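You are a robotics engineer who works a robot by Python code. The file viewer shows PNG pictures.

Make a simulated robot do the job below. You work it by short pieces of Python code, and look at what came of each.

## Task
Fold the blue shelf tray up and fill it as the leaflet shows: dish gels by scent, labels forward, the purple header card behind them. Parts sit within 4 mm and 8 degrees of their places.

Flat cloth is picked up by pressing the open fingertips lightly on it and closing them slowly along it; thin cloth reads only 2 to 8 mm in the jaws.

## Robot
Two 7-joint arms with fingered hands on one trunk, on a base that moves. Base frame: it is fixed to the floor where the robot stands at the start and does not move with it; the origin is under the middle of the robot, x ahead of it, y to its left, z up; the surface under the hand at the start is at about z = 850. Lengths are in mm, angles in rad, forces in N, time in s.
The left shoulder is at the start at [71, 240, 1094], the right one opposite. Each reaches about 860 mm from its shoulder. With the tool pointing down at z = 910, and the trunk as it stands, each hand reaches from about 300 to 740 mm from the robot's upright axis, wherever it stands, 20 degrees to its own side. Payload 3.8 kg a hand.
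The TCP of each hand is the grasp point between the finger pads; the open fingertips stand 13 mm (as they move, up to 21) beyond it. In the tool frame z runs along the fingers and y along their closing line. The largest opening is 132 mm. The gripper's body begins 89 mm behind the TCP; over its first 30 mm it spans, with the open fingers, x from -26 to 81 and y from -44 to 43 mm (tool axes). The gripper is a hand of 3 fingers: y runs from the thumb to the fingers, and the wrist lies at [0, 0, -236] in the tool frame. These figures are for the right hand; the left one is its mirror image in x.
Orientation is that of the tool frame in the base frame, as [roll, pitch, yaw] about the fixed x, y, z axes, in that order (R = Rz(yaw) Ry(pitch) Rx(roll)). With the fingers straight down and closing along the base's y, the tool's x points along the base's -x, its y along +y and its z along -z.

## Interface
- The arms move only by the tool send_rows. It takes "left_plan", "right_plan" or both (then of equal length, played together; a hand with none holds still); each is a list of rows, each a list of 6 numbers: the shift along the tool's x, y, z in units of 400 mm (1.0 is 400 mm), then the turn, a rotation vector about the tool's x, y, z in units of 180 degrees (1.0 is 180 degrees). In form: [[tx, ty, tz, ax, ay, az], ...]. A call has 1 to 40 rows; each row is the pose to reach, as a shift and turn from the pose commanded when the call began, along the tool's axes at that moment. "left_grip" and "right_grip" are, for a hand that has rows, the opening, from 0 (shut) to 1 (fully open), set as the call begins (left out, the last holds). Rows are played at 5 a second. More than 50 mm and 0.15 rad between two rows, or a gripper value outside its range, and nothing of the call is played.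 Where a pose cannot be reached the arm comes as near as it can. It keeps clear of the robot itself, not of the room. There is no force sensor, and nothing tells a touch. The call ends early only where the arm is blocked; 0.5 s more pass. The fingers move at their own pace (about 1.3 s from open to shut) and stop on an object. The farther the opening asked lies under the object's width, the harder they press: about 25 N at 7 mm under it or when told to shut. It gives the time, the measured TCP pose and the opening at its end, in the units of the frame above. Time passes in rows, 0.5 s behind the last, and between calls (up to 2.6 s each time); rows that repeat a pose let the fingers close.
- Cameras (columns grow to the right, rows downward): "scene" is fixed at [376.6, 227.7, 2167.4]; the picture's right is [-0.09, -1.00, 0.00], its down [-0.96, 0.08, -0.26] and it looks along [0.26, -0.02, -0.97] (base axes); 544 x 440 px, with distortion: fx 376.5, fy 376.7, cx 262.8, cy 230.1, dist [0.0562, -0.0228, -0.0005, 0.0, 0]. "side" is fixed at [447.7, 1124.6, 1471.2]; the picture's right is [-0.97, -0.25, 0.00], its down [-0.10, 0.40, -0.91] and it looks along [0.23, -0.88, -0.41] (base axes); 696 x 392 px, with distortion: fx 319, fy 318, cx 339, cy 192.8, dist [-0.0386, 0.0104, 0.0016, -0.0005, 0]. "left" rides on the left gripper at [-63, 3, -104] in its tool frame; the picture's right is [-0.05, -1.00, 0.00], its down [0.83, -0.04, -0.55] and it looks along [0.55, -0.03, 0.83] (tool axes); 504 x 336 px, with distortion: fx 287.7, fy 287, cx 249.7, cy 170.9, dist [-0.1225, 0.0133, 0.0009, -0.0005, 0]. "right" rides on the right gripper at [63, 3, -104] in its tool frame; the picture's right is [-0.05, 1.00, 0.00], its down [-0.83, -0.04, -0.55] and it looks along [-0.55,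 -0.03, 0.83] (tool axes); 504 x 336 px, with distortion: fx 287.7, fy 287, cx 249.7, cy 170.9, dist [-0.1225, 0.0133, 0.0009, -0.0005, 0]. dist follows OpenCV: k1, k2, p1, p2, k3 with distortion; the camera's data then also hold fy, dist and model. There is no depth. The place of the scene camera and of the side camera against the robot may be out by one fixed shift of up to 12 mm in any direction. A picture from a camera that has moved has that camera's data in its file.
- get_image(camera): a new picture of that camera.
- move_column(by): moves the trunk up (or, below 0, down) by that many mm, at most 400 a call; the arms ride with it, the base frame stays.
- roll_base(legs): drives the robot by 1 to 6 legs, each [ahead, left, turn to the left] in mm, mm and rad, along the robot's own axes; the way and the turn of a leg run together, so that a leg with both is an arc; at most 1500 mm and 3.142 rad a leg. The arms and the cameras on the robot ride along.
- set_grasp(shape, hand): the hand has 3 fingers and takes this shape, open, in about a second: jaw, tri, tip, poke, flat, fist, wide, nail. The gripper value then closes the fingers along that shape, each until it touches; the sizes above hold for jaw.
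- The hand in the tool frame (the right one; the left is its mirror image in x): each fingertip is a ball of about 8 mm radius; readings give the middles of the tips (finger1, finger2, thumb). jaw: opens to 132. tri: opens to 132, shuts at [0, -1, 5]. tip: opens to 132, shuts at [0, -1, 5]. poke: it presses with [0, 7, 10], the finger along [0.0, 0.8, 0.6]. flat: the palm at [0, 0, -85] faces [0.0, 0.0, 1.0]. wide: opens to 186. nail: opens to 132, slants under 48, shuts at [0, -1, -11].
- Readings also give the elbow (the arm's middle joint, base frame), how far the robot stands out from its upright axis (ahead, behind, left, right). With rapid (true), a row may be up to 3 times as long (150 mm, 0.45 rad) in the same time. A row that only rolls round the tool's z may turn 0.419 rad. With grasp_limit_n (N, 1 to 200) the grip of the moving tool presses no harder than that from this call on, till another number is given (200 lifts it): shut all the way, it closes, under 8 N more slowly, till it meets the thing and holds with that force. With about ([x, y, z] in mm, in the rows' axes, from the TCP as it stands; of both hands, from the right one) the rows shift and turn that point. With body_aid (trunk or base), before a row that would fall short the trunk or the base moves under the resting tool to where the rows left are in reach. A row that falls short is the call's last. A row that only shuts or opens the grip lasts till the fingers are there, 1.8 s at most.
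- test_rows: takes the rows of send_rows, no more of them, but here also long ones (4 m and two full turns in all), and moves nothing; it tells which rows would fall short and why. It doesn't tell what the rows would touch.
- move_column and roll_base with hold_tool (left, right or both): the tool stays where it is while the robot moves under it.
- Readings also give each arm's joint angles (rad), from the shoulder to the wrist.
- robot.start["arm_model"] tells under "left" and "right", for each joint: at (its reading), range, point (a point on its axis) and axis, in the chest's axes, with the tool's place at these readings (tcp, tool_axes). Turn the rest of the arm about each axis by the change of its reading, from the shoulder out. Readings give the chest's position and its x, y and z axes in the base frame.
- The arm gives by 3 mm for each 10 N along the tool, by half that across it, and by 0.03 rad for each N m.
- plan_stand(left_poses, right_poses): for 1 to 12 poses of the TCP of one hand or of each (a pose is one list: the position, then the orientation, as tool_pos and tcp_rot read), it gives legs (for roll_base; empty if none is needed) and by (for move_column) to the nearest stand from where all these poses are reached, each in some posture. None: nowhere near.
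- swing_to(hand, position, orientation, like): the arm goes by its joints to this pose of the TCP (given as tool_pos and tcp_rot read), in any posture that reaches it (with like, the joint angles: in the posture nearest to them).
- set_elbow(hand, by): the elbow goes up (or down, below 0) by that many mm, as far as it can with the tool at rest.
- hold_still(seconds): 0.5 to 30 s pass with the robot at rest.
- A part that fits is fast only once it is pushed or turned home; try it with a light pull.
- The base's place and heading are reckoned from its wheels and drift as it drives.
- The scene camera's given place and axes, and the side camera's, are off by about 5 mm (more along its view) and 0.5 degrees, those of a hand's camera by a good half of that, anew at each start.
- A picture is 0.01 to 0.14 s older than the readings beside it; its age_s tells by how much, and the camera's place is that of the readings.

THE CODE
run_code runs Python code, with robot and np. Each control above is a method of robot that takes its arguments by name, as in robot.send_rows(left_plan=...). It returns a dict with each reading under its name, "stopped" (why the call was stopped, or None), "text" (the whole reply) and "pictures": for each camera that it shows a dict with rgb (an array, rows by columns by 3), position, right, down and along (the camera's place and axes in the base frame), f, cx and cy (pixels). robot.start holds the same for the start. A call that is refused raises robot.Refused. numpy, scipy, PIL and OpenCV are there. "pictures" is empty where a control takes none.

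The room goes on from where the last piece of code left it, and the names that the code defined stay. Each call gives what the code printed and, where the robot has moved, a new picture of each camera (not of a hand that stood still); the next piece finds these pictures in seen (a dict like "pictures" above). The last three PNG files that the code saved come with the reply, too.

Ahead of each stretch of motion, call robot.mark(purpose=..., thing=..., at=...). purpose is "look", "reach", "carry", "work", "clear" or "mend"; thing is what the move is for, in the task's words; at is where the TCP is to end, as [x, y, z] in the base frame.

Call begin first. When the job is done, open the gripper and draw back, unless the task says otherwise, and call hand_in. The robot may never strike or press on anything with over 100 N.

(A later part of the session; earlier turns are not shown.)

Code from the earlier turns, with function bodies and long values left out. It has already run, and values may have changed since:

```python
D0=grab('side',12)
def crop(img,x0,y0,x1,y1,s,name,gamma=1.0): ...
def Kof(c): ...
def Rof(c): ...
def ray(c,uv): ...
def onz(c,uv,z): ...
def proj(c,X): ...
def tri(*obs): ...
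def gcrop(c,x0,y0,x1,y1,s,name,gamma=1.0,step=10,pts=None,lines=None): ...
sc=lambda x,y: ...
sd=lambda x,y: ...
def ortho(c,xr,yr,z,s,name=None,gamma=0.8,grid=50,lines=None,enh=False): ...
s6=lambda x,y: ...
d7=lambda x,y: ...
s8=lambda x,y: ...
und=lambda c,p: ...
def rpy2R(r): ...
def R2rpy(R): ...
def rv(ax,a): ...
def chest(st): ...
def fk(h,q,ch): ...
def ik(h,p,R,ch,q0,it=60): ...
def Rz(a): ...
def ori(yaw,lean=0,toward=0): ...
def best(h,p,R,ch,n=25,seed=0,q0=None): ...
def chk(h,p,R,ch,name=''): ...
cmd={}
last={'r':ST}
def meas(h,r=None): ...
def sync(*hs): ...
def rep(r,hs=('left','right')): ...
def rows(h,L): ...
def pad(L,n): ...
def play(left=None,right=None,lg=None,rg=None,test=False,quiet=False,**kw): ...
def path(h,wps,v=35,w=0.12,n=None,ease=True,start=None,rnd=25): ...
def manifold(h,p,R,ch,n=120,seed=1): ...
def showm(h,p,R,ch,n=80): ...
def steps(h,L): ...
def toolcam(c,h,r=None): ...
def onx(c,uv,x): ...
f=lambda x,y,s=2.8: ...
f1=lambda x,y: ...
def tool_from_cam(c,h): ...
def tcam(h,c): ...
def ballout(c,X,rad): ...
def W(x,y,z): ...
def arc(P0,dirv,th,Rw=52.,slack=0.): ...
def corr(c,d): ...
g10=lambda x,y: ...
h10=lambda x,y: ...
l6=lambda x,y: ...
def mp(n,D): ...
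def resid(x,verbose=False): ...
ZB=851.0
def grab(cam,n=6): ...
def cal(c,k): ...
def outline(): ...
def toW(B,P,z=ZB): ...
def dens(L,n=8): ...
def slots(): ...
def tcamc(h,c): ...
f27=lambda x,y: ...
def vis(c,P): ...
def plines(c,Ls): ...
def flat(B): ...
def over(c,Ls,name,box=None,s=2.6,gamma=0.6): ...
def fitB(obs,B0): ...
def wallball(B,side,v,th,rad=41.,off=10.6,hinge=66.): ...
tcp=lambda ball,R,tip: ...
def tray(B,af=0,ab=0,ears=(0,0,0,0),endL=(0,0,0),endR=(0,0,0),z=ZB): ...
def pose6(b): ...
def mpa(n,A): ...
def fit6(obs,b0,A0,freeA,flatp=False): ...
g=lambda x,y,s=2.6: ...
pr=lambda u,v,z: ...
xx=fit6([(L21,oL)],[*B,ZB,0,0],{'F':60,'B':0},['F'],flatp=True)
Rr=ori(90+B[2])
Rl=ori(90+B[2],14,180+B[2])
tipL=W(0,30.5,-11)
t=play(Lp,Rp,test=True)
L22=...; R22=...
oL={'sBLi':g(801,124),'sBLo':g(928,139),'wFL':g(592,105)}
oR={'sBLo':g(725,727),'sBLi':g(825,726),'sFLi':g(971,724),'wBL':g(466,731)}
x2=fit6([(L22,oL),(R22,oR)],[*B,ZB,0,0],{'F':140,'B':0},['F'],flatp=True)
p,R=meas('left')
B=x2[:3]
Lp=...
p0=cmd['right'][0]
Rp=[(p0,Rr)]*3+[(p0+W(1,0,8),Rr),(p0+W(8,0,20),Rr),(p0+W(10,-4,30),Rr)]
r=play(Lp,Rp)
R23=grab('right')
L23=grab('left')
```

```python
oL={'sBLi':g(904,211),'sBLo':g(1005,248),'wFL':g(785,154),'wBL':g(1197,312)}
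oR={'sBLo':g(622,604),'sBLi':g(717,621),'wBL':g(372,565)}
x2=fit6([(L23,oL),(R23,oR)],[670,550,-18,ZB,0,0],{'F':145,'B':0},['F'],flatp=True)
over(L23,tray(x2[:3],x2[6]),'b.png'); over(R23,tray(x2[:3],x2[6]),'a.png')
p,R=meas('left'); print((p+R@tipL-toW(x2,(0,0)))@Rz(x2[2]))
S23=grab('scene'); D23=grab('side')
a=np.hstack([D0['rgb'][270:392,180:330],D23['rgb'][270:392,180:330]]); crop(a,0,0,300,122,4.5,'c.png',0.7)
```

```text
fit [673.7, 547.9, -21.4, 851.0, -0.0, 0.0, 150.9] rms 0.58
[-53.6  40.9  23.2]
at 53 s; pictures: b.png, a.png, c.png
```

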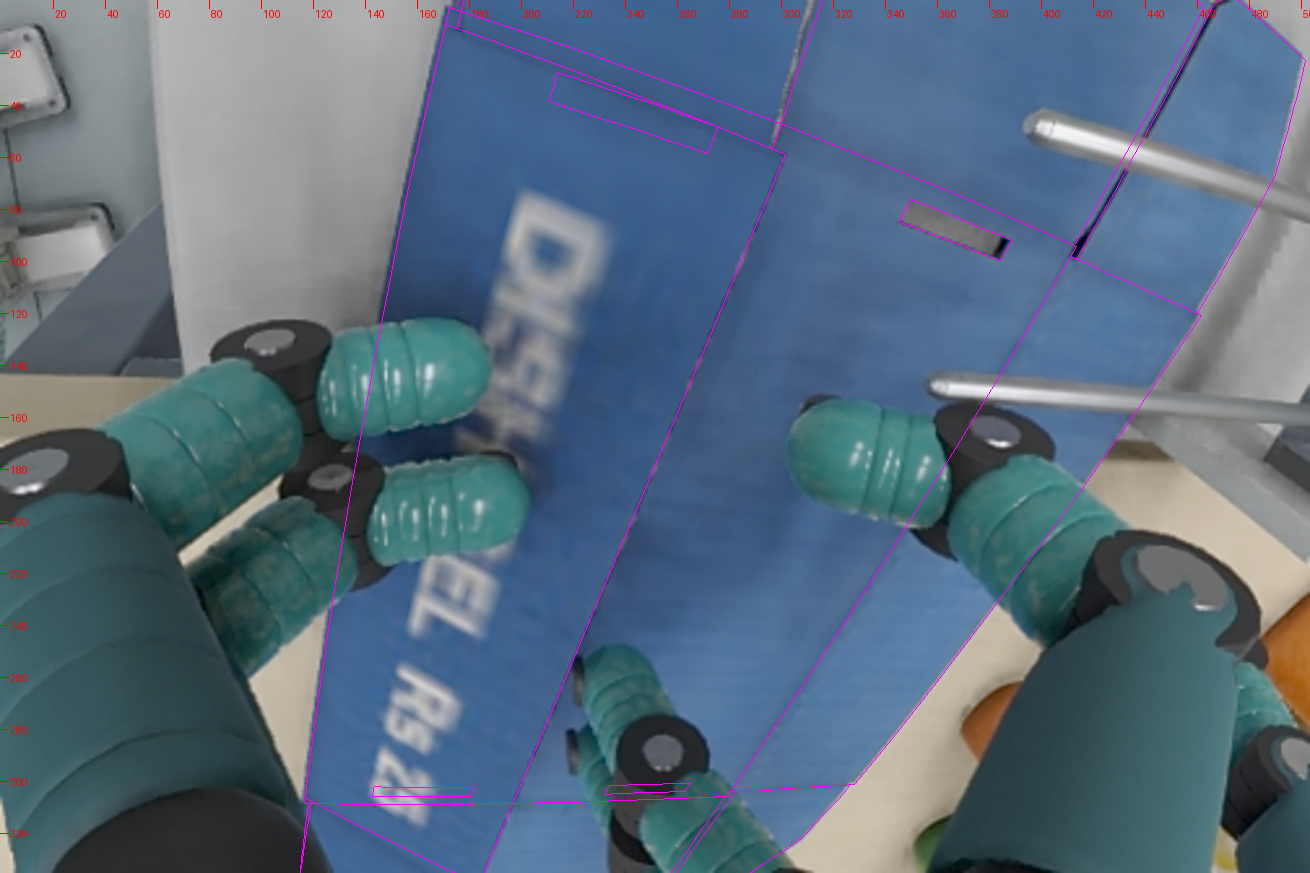

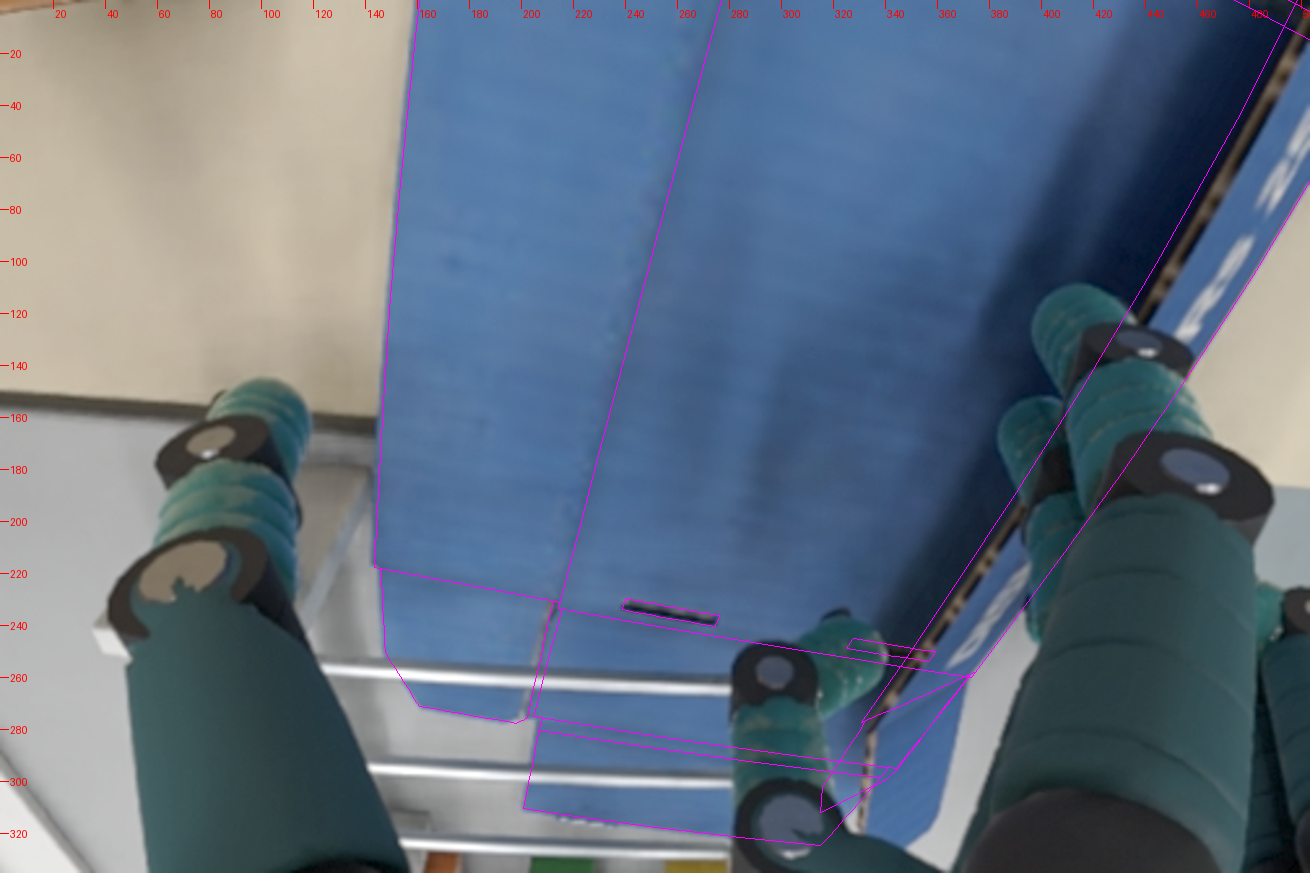

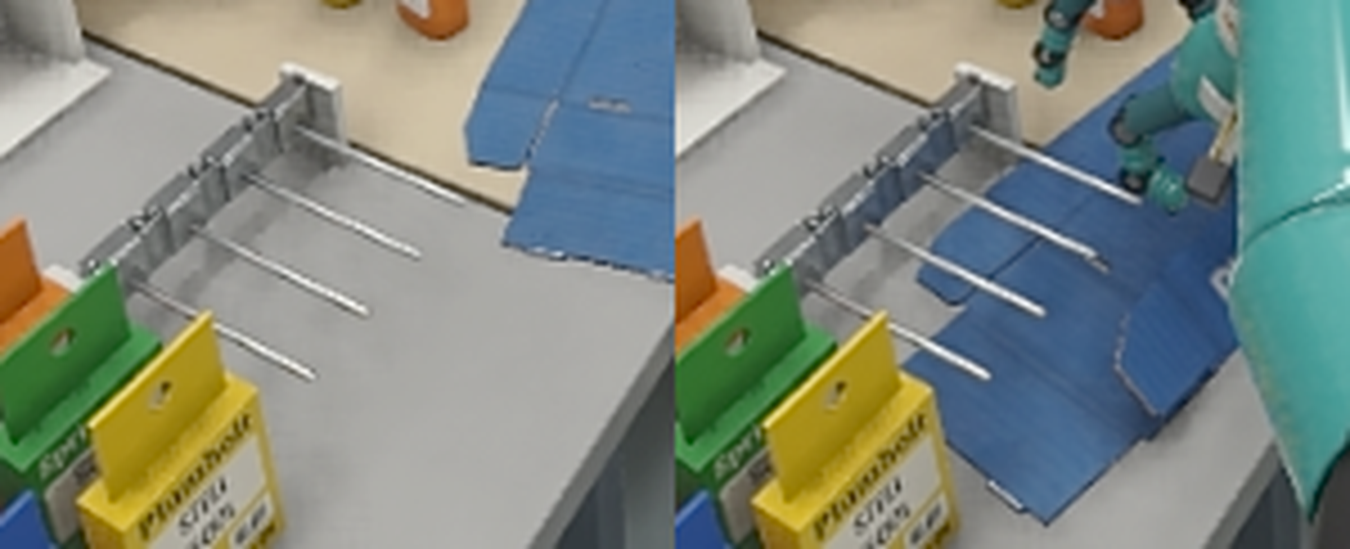

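```python
B=x2[:3]; Rr=ori(90+B[2]); tipR=W(0,74,5)
fb=lambda u,v,z,R=None:(tcp(toW(B,(u,v,z)),Rr if R is None else R,tipR)-W(1,0,1),Rr if R is None else R)
Rp=path('right',[fb(-14,-26,44,ori(90-13)),fb(-31,-35,42)],v=9,w=0.09,rnd=4)
Rp+=[fb(u,-35,z) for u,z in ((-31.5,34),(-31,27),(-28,19),(-25.5,12),(-24,7),(-23.5,4.5))]
robot.mark(purpose='work',thing='front wall of the blue shelf tray',at=list(Rp[-1][0]))
t=play(right=Rp,test=True)
if t['text'].startswith('every'):
    r=play(right=Rp); print(r['right_fingertips'],r['left_tool_pos'])
    R24=grab('right'); L24=grab('left')
    over(R24,tray(B,175),'a.png'); over(L24,tray(B,175),'b.png')
```

```text
every row is in reach
right fingertips at the last pose, as now bent (base frame): [[634.0, 512.0, 855.0], [644.0, 534.0, 854.0], [777.0, 469.0, 856.0]]
t 56.6 stopped None
  right [703.1 498.2 873.9] err [-3.8  1.3 14.4] rot [1.9 2.8 0.3] gap 131.9 q [1.89, 0.5, -1.2, 1.03, 1.55, -1.62, -1.84] elb [514.8, 269.9, 1098.9]
[[11.6, 81.2, 2.0], [-11.7, 80.6, 2.3], [0.0, -74.8, 4.4]] [670.2, 603.0, 870.1]
at 57 s; pictures: scene, right, side, a.png, b.png
```

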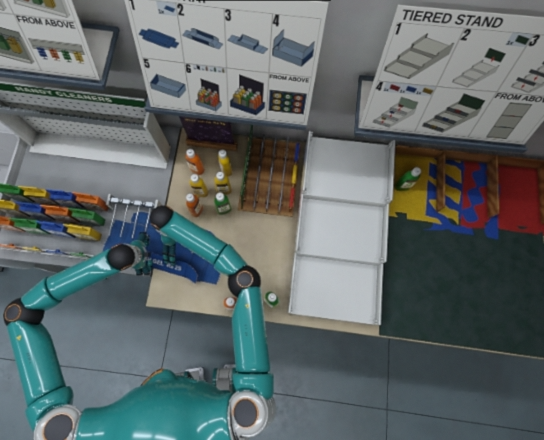

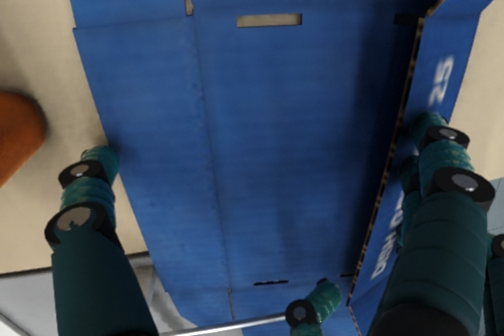

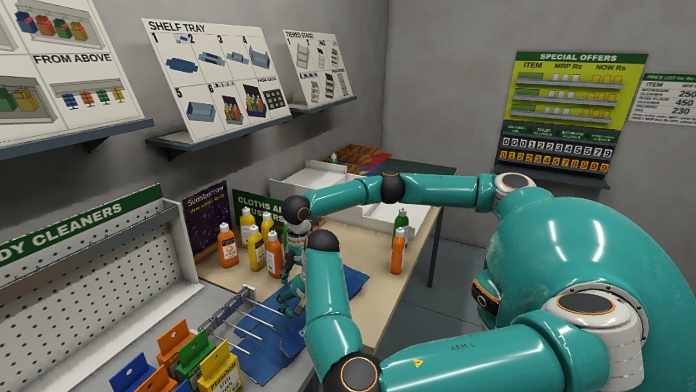

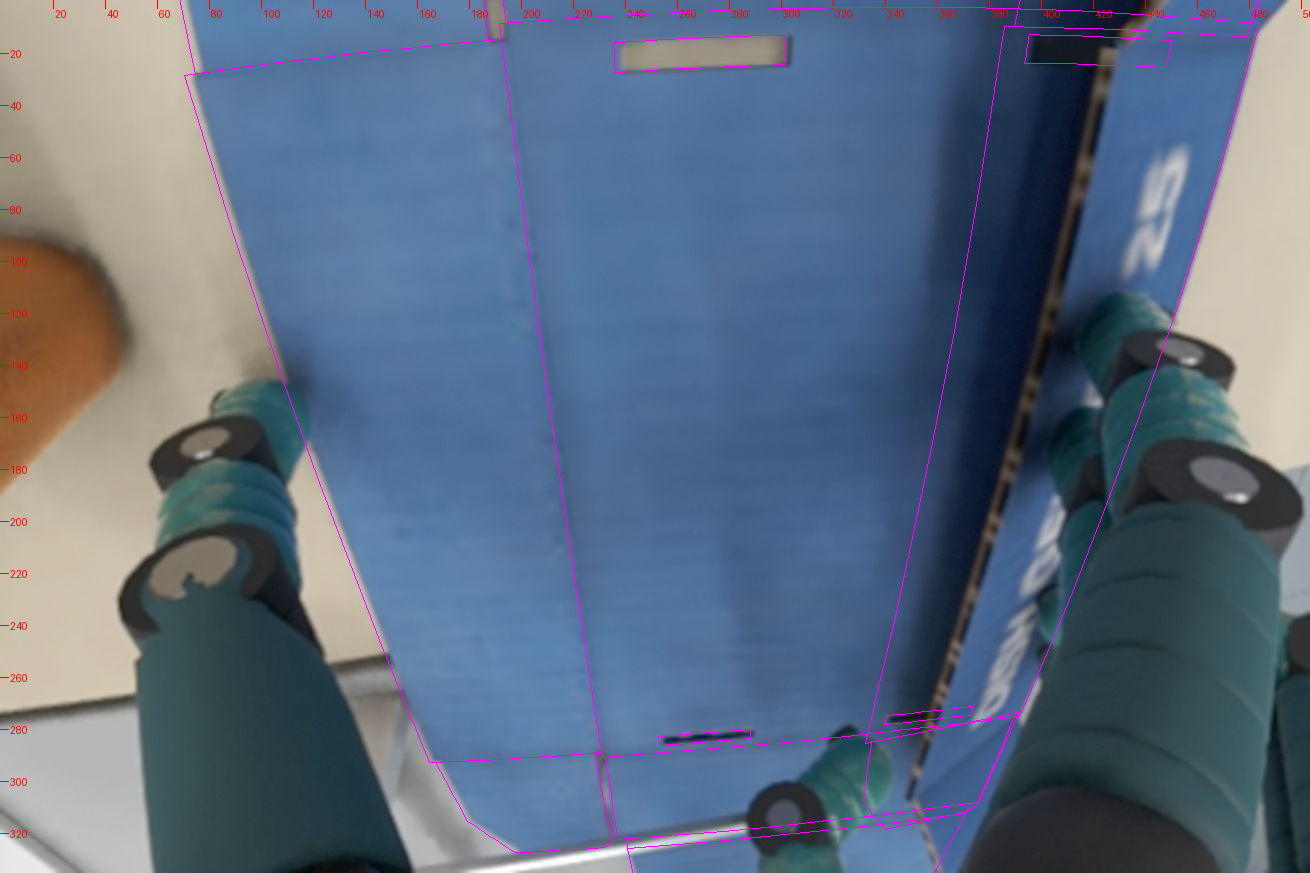

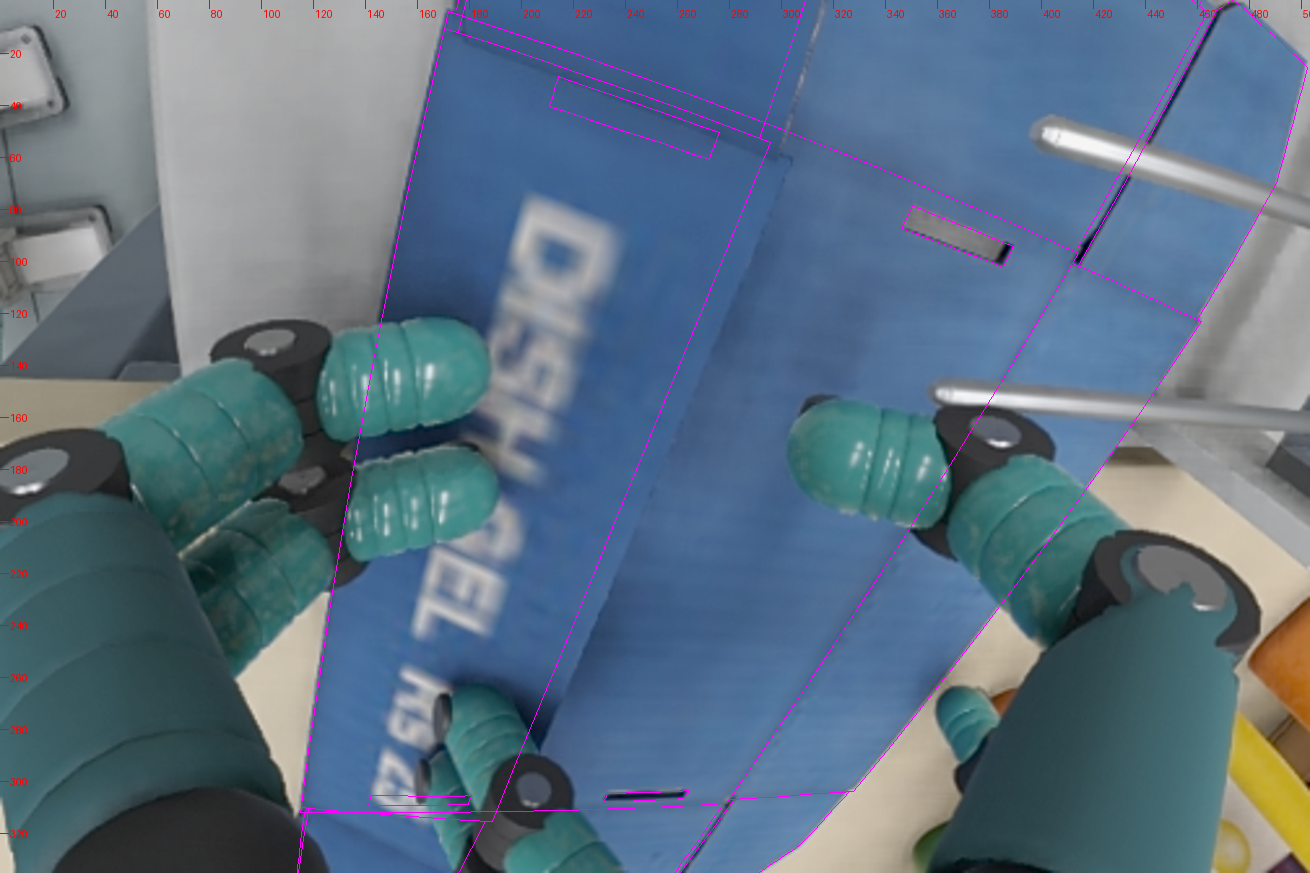

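```python
robot.mark(purpose='clear',thing='front wall of the blue shelf tray',at=list(fb(-5,-20,1)[0]))
Rp=[fb(-26,-35,14),fb(-29,-35,26),fb(-28,-33,38),fb(-17,-28,41),fb(-6,-23,34),fb(-4,-20,20),fb(-4,-20,9),fb(-4,-20,3),fb(-4,-20,0)]
r=play(right=Rp); print(r['right_fingertips'],r['left_tool_pos'])
R25=grab('right'); L25=grab('left')
over(R25,tray(B,150),'a.png'); over(L25,tray(B,150),'b.png')
```

```text
t 59.2 stopped None
  right [731.1 502.5 864. ] err [ 0.6 -1.2  9. ] rot [ 0.4  0.6 -0.1] gap 130.7 q [1.93, 0.42, -1.24, 0.85, 1.52, -1.58, -1.93] elb [514.2, 298.5, 1096.4]
[[12.2, 73.9, 5.6], [-11.0, 73.5, 4.5], [0.0, -74.8, 4.4]] [668.9, 603.9, 869.5]
at 59 s; pictures: scene, right, side, a.png, b.png
```

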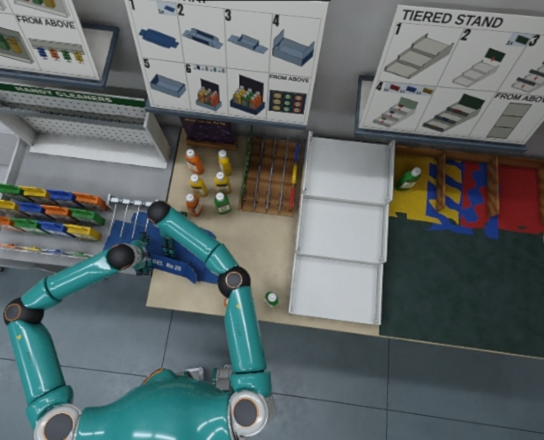

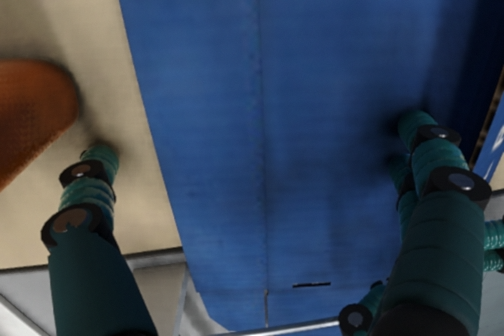

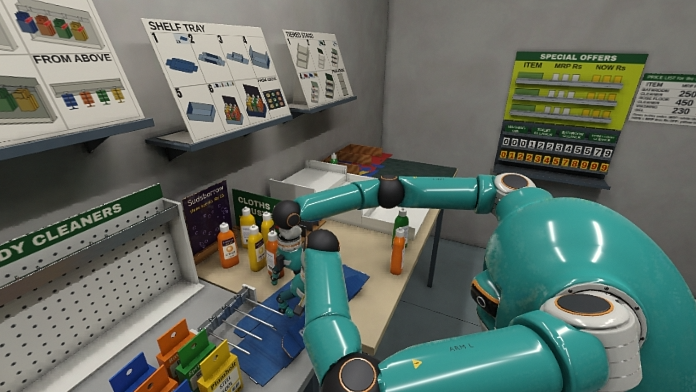

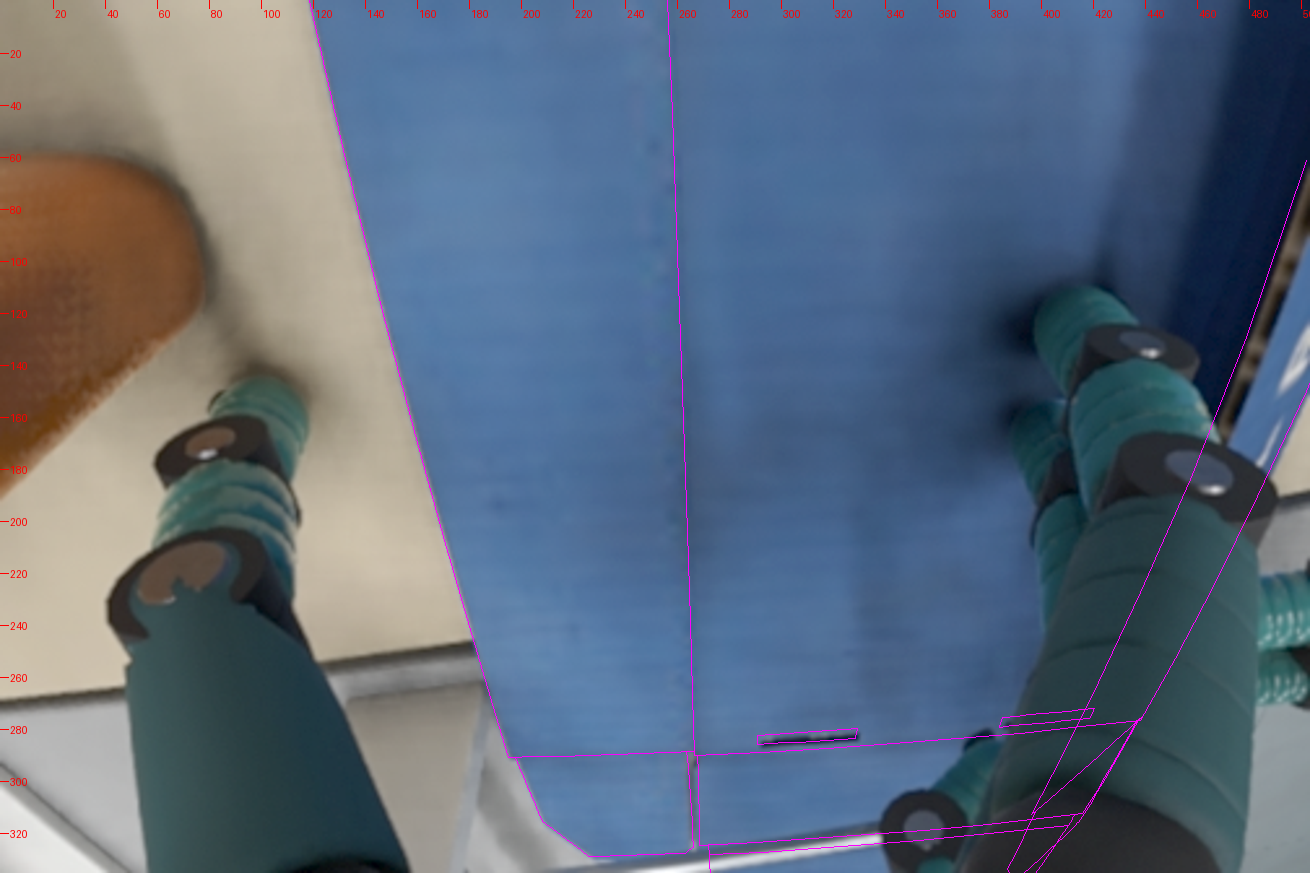

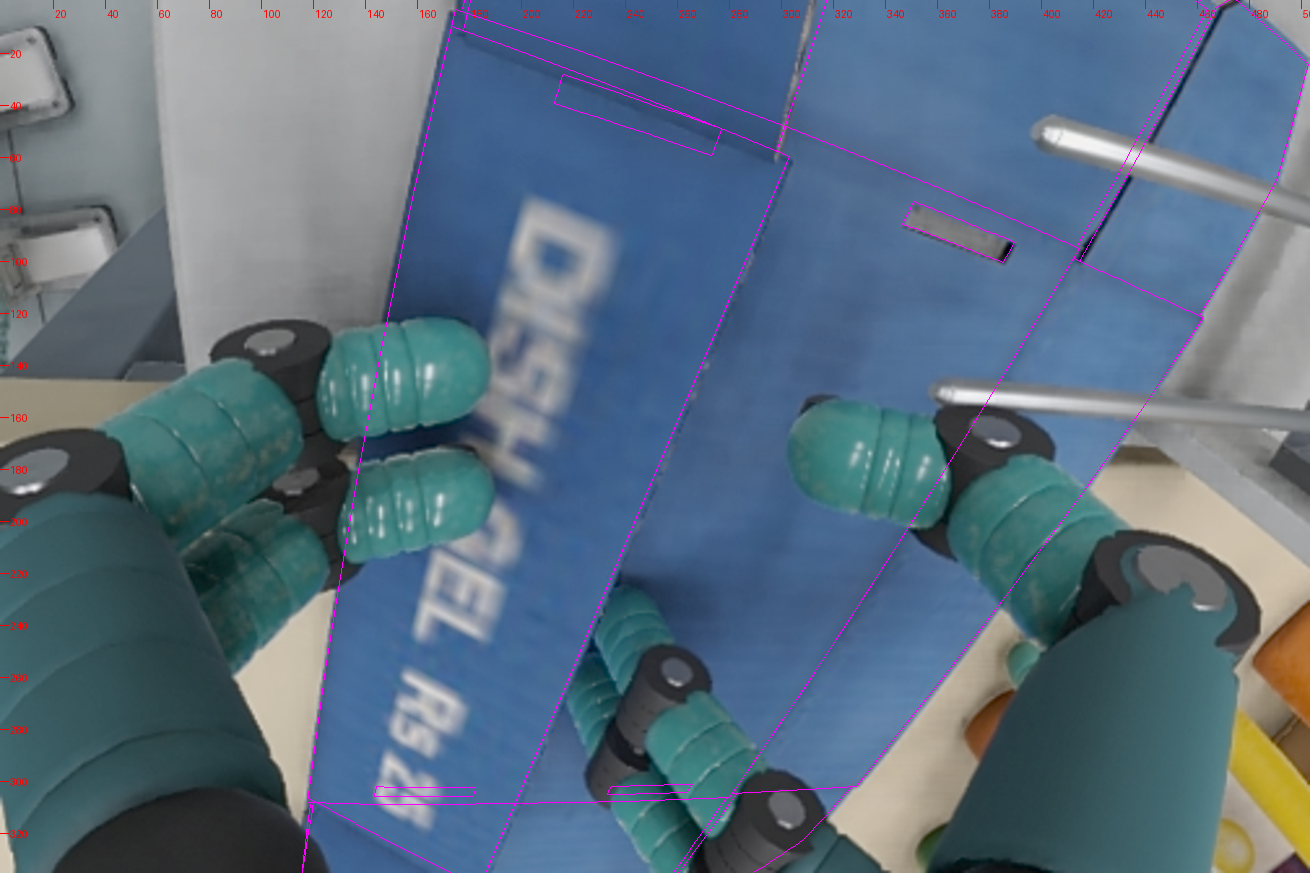

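```python
Rp17=ori(90+B[2],17,180+B[2]); pin=W(0,-1,-11)
bl=lambda u,v,z,R:(tcp(toW(B,(u,v,z)),R,tipL),R)
Ra=ori(90-11,15,180-11); Rb=ori(90-16,16,180-16)
Lp=[bl(-56,41,22,Rl),bl(-58,41,34,Rl),bl(-68,41,42,Ra),bl(-86,40,41,Rb),bl(-102,40,34,Rp17)]
Lp+=[(tcp(toW(B,(-80,40,37)),Rp17,pin),Rp17)]
print(cmd['left'][0],[p for p,_ in Lp],steps('left',Lp))
t=play(Lp,test=True)
if t['text'].startswith('every'):
    r=play(Lp); print(r['left_fingertips'])
    R26=grab('right'); L26=grab('left')
    over(R26,tray(B,75),'a.png'); over(L26,tray(B,75),'b.png')
```

```text
[671.8 605.3 859.6] [array([668.7, 604.2, 869.7]), array([666.8, 604.9, 881.7]), array([657. , 604.7, 890.3]), array([639.3, 607.6, 889.8]), array([623.5, 610.6, 883.4]), array([615.9, 613.5, 877.2])] (np.float64(17.97762930292864), 0.12132163160469372)
every row is in reach
left fingertips at the last pose, as now bent (base frame): [[589.0, 636.0, 879.0], [580.0, 614.0, 879.0], [640.0, 603.0, 899.0]]
t 61.0 stopped None
  left [615.1 613.7 878.6] err [-0.8  0.2  1.4] rot [ 0.3 -0.1  0.1] gap 47.0 q [1.65, 1.03, -1.09, 2.04, -1.86, 1.48, 0.99] elb [462.1, 922.7, 1081.2]
[[-12.4, 31.9, -11.2], [12.4, 29.9, -11.3], [0.4, -32.0, -11.7]]
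at 61 s; pictures: scene, left, side, a.png, b.png
```

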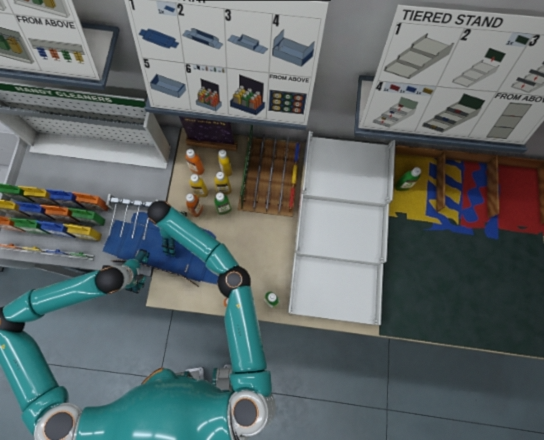

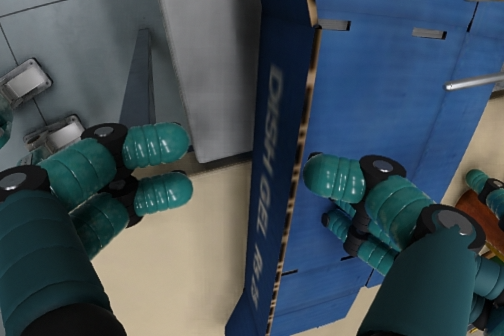

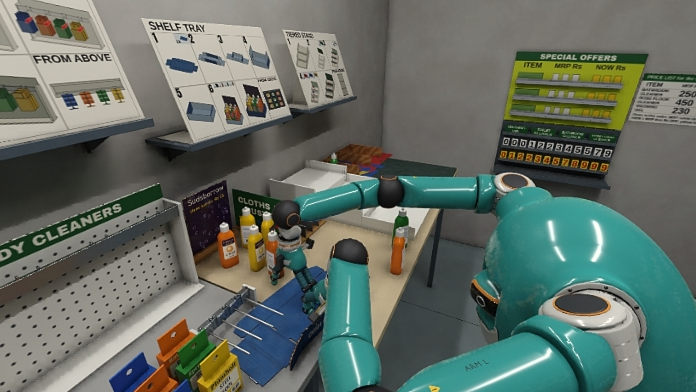

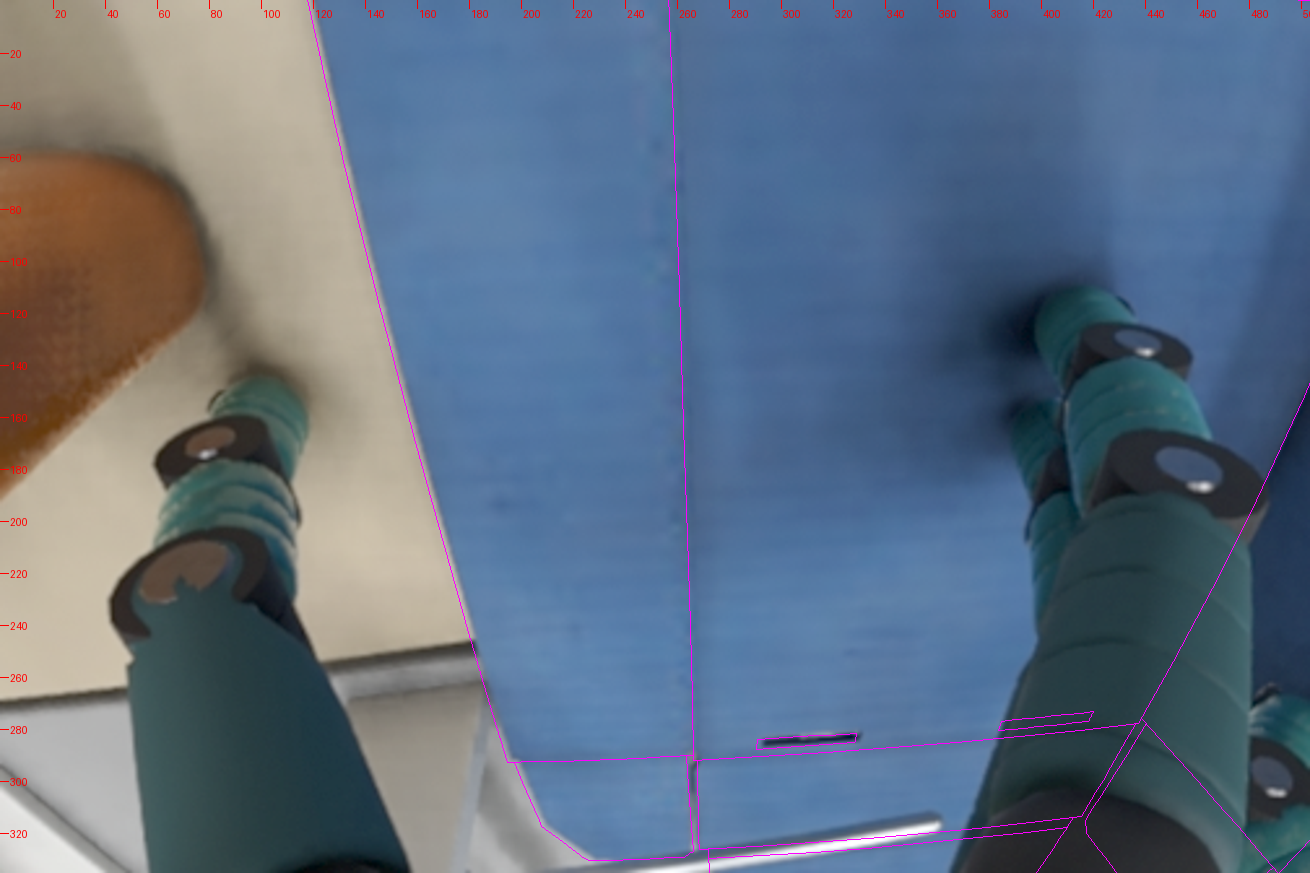

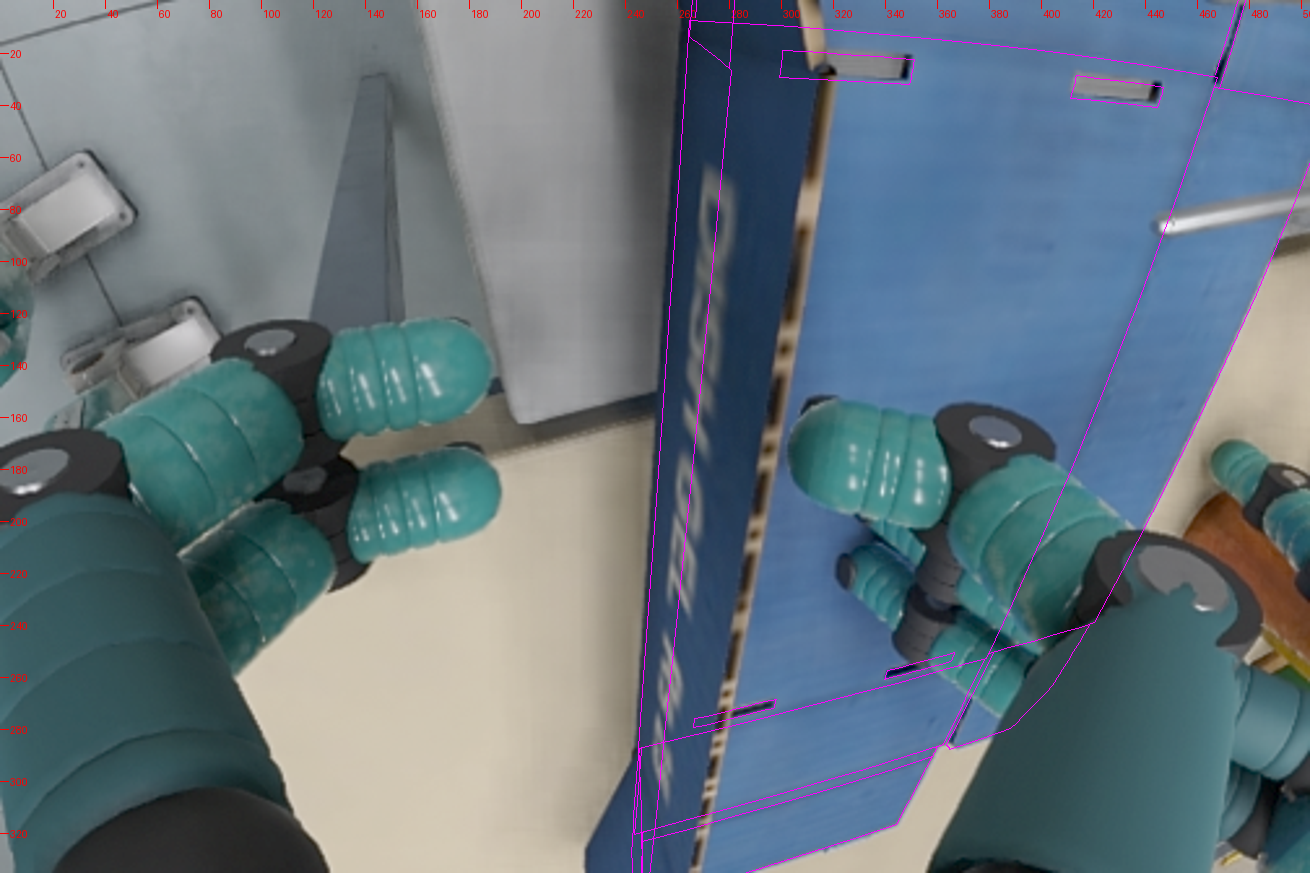

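```python
oL={'sFLi':g(911,68),'sBLi':g(1074,87),'sBLo':g(1161,93),'sFRi':g(774,705),'sBRi':g(886,674),'wFL':g(836,66)}
x2=fit6([(L26,oL)],[*B,ZB,0,0],{'F':90,'B':0},['F'],flatp=True)
over(L26,tray(x2[:3],x2[6],0,(-20,-25,0,0)),'b.png')
D26=grab('side'); S26=grab('scene')
over(D26,tray(x2[:3],x2[6],0,(-20,-25,0,0)),'a.png',box=(220,250,380,392),s=7)
over(S26,tray(x2[:3],x2[6],0,(-20,-25,0,0)),'c.png',box=(90,190,250,320),s=7)
```

```text
fit [673.6, 548.6, -21.6, 851.0, -0.0, -0.0, 87.7] rms 0.61
at 61 s; pictures: b.png, a.png, c.png
```

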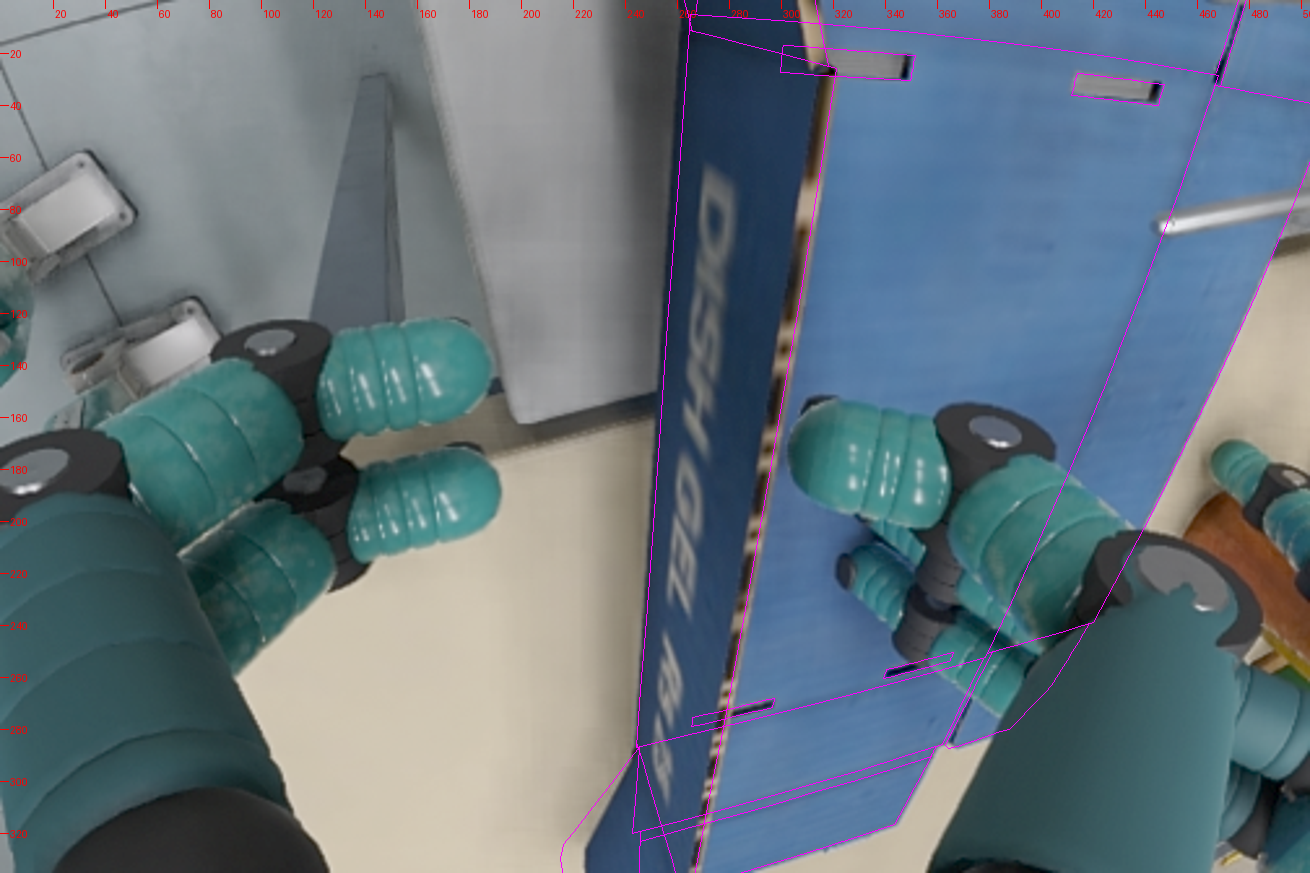

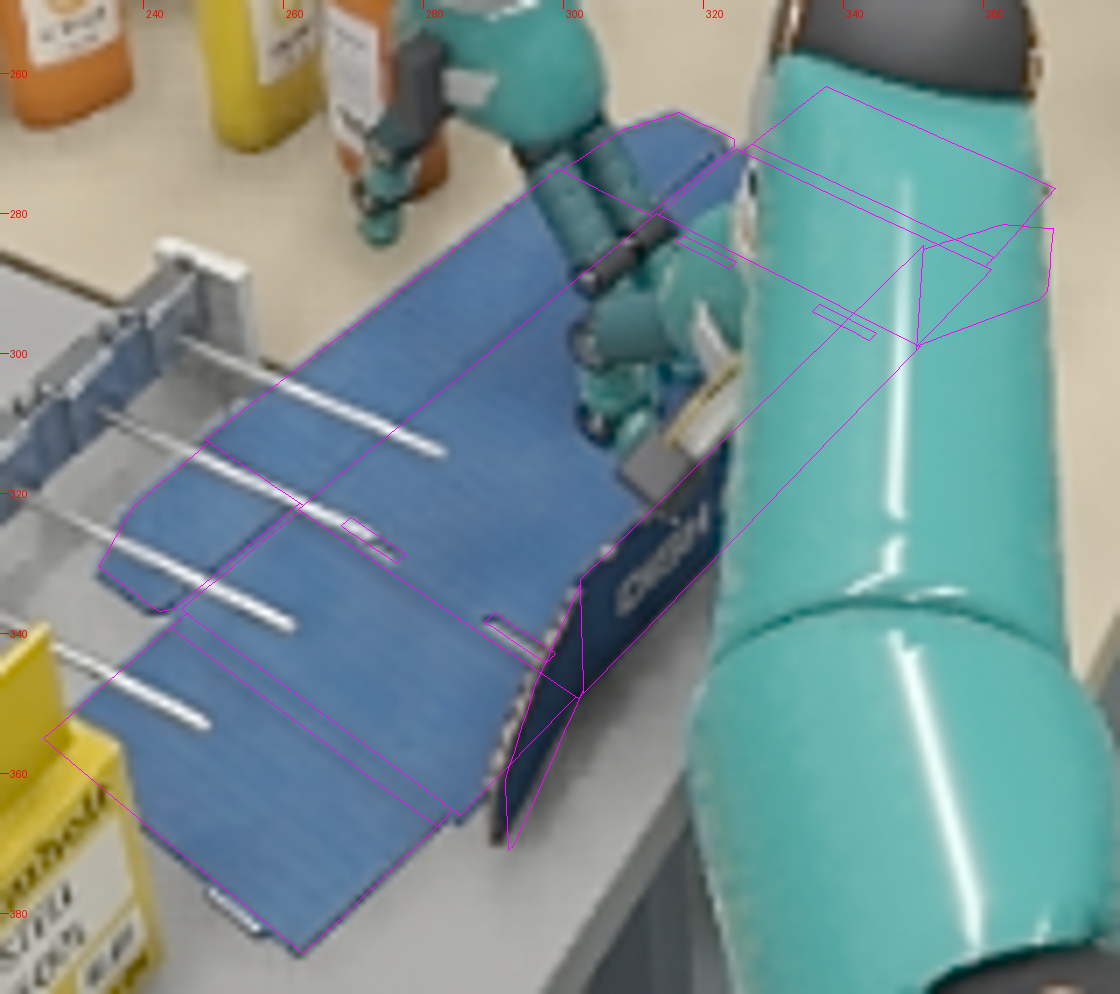

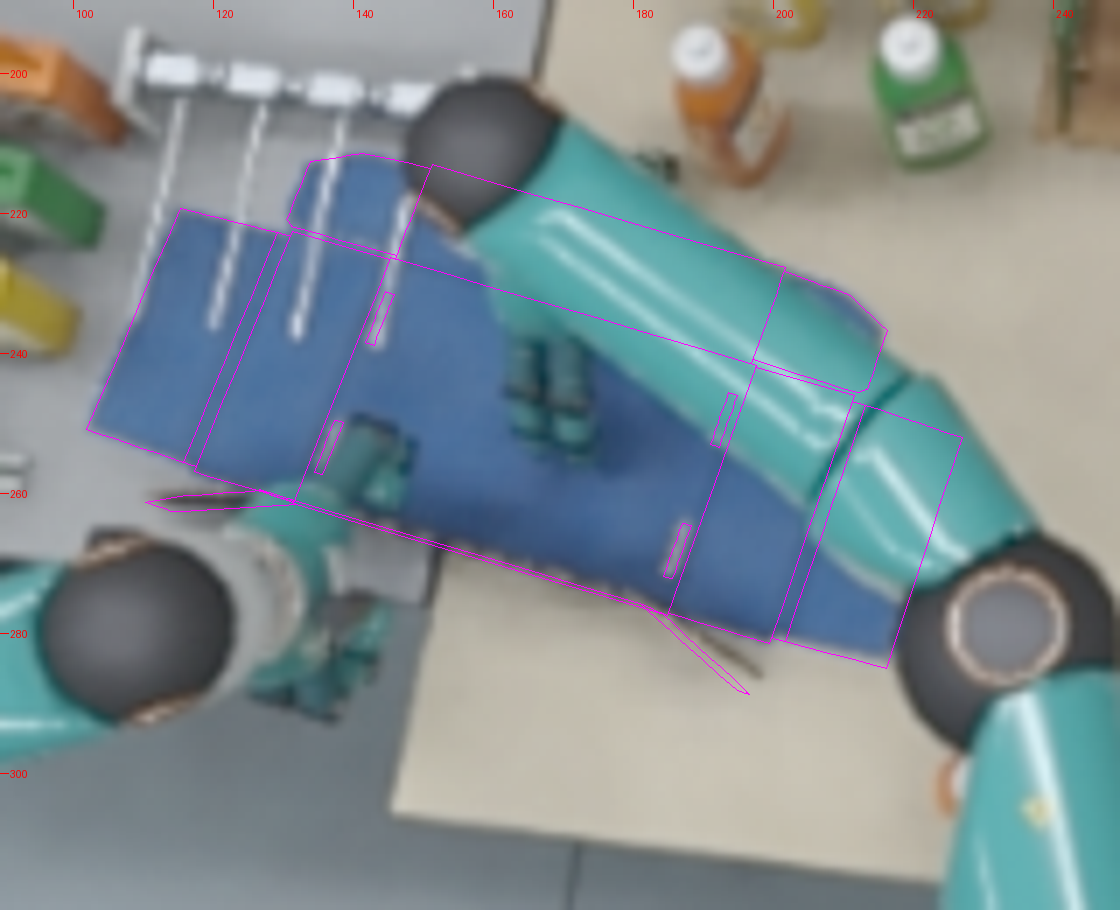

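```python
B=x2[:3]
Rpin=ori(90+B[2],2,180+B[2]); Ppin=tcp(toW(B,(-68.4,35,38)),Rpin,pin)
robot.mark(purpose='reach',thing='front wall of the blue shelf tray',at=list(Ppin))
Lp=path('left',[(Ppin,Rpin)],n=5)
p0,Rr=cmd['right']
Rp=path('right',[(p0+W(-2,0,28),Rr),(W(700,470,925),ori(90-10,8,0))],v=20,rnd=12)
t=play(Lp,Rp,test=True)
if t['text'].startswith('every'):
    r=play(Lp,Rp)
    r=play(left=[cmd['left']],lg=0.0); print(r['left_fingertips'])
    r=robot.set_grasp(shape='nail',hand='right'); last['r']=r
    L27=grab('left'); over(L27,tray(B,88,0,(-15,-15,0,0)),'b.png')
```

```text
every row is in reach
left fingertips at the last pose, as now bent (base frame): [[597.0, 629.0, 889.0], [589.0, 606.0, 889.0], [651.0, 595.0, 892.0]]
right fingertips at the last pose, as now bent (base frame): [[626.0, 471.0, 931.0], [630.0, 494.0, 931.0], [773.0, 456.0, 912.0]]
t 63.1 stopped None
  left [623.7 605.9 877.4] err [ 1.4 -0.7 -0.6] rot [ 0.1 -0.2  0.2] gap 47.0 q [1.73, 0.88, -1.12, 1.74, -1.65, 1.64, 0.84] elb [484.4, 876.8, 1091.4]
  right [700.  470.2 927.1] err [0.  0.2 2.1] rot [ 0.2 -0.1  0.1] gap 131.0 q [1.97, 0.54, -1.19, 0.96, 1.65, -1.77, -2.11] elb [516.4, 269.0, 1131.7]
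t 65.4 stopped None
  left [623.4 606.  877.4] err [ 1.1 -0.6 -0.6] rot [ 0.1 -0.2  0.2] gap 0.0 q [1.73, 0.88, -1.12, 1.74, -1.65, 1.64, 0.84] elb [484.4, 876.8, 1091.4]
[[-12.5, 5.5, -11.5], [12.3, 5.2, -11.9], [0.2, -9.8, -13.5]]
at 66 s; pictures: scene, right, left, side, b.png
```

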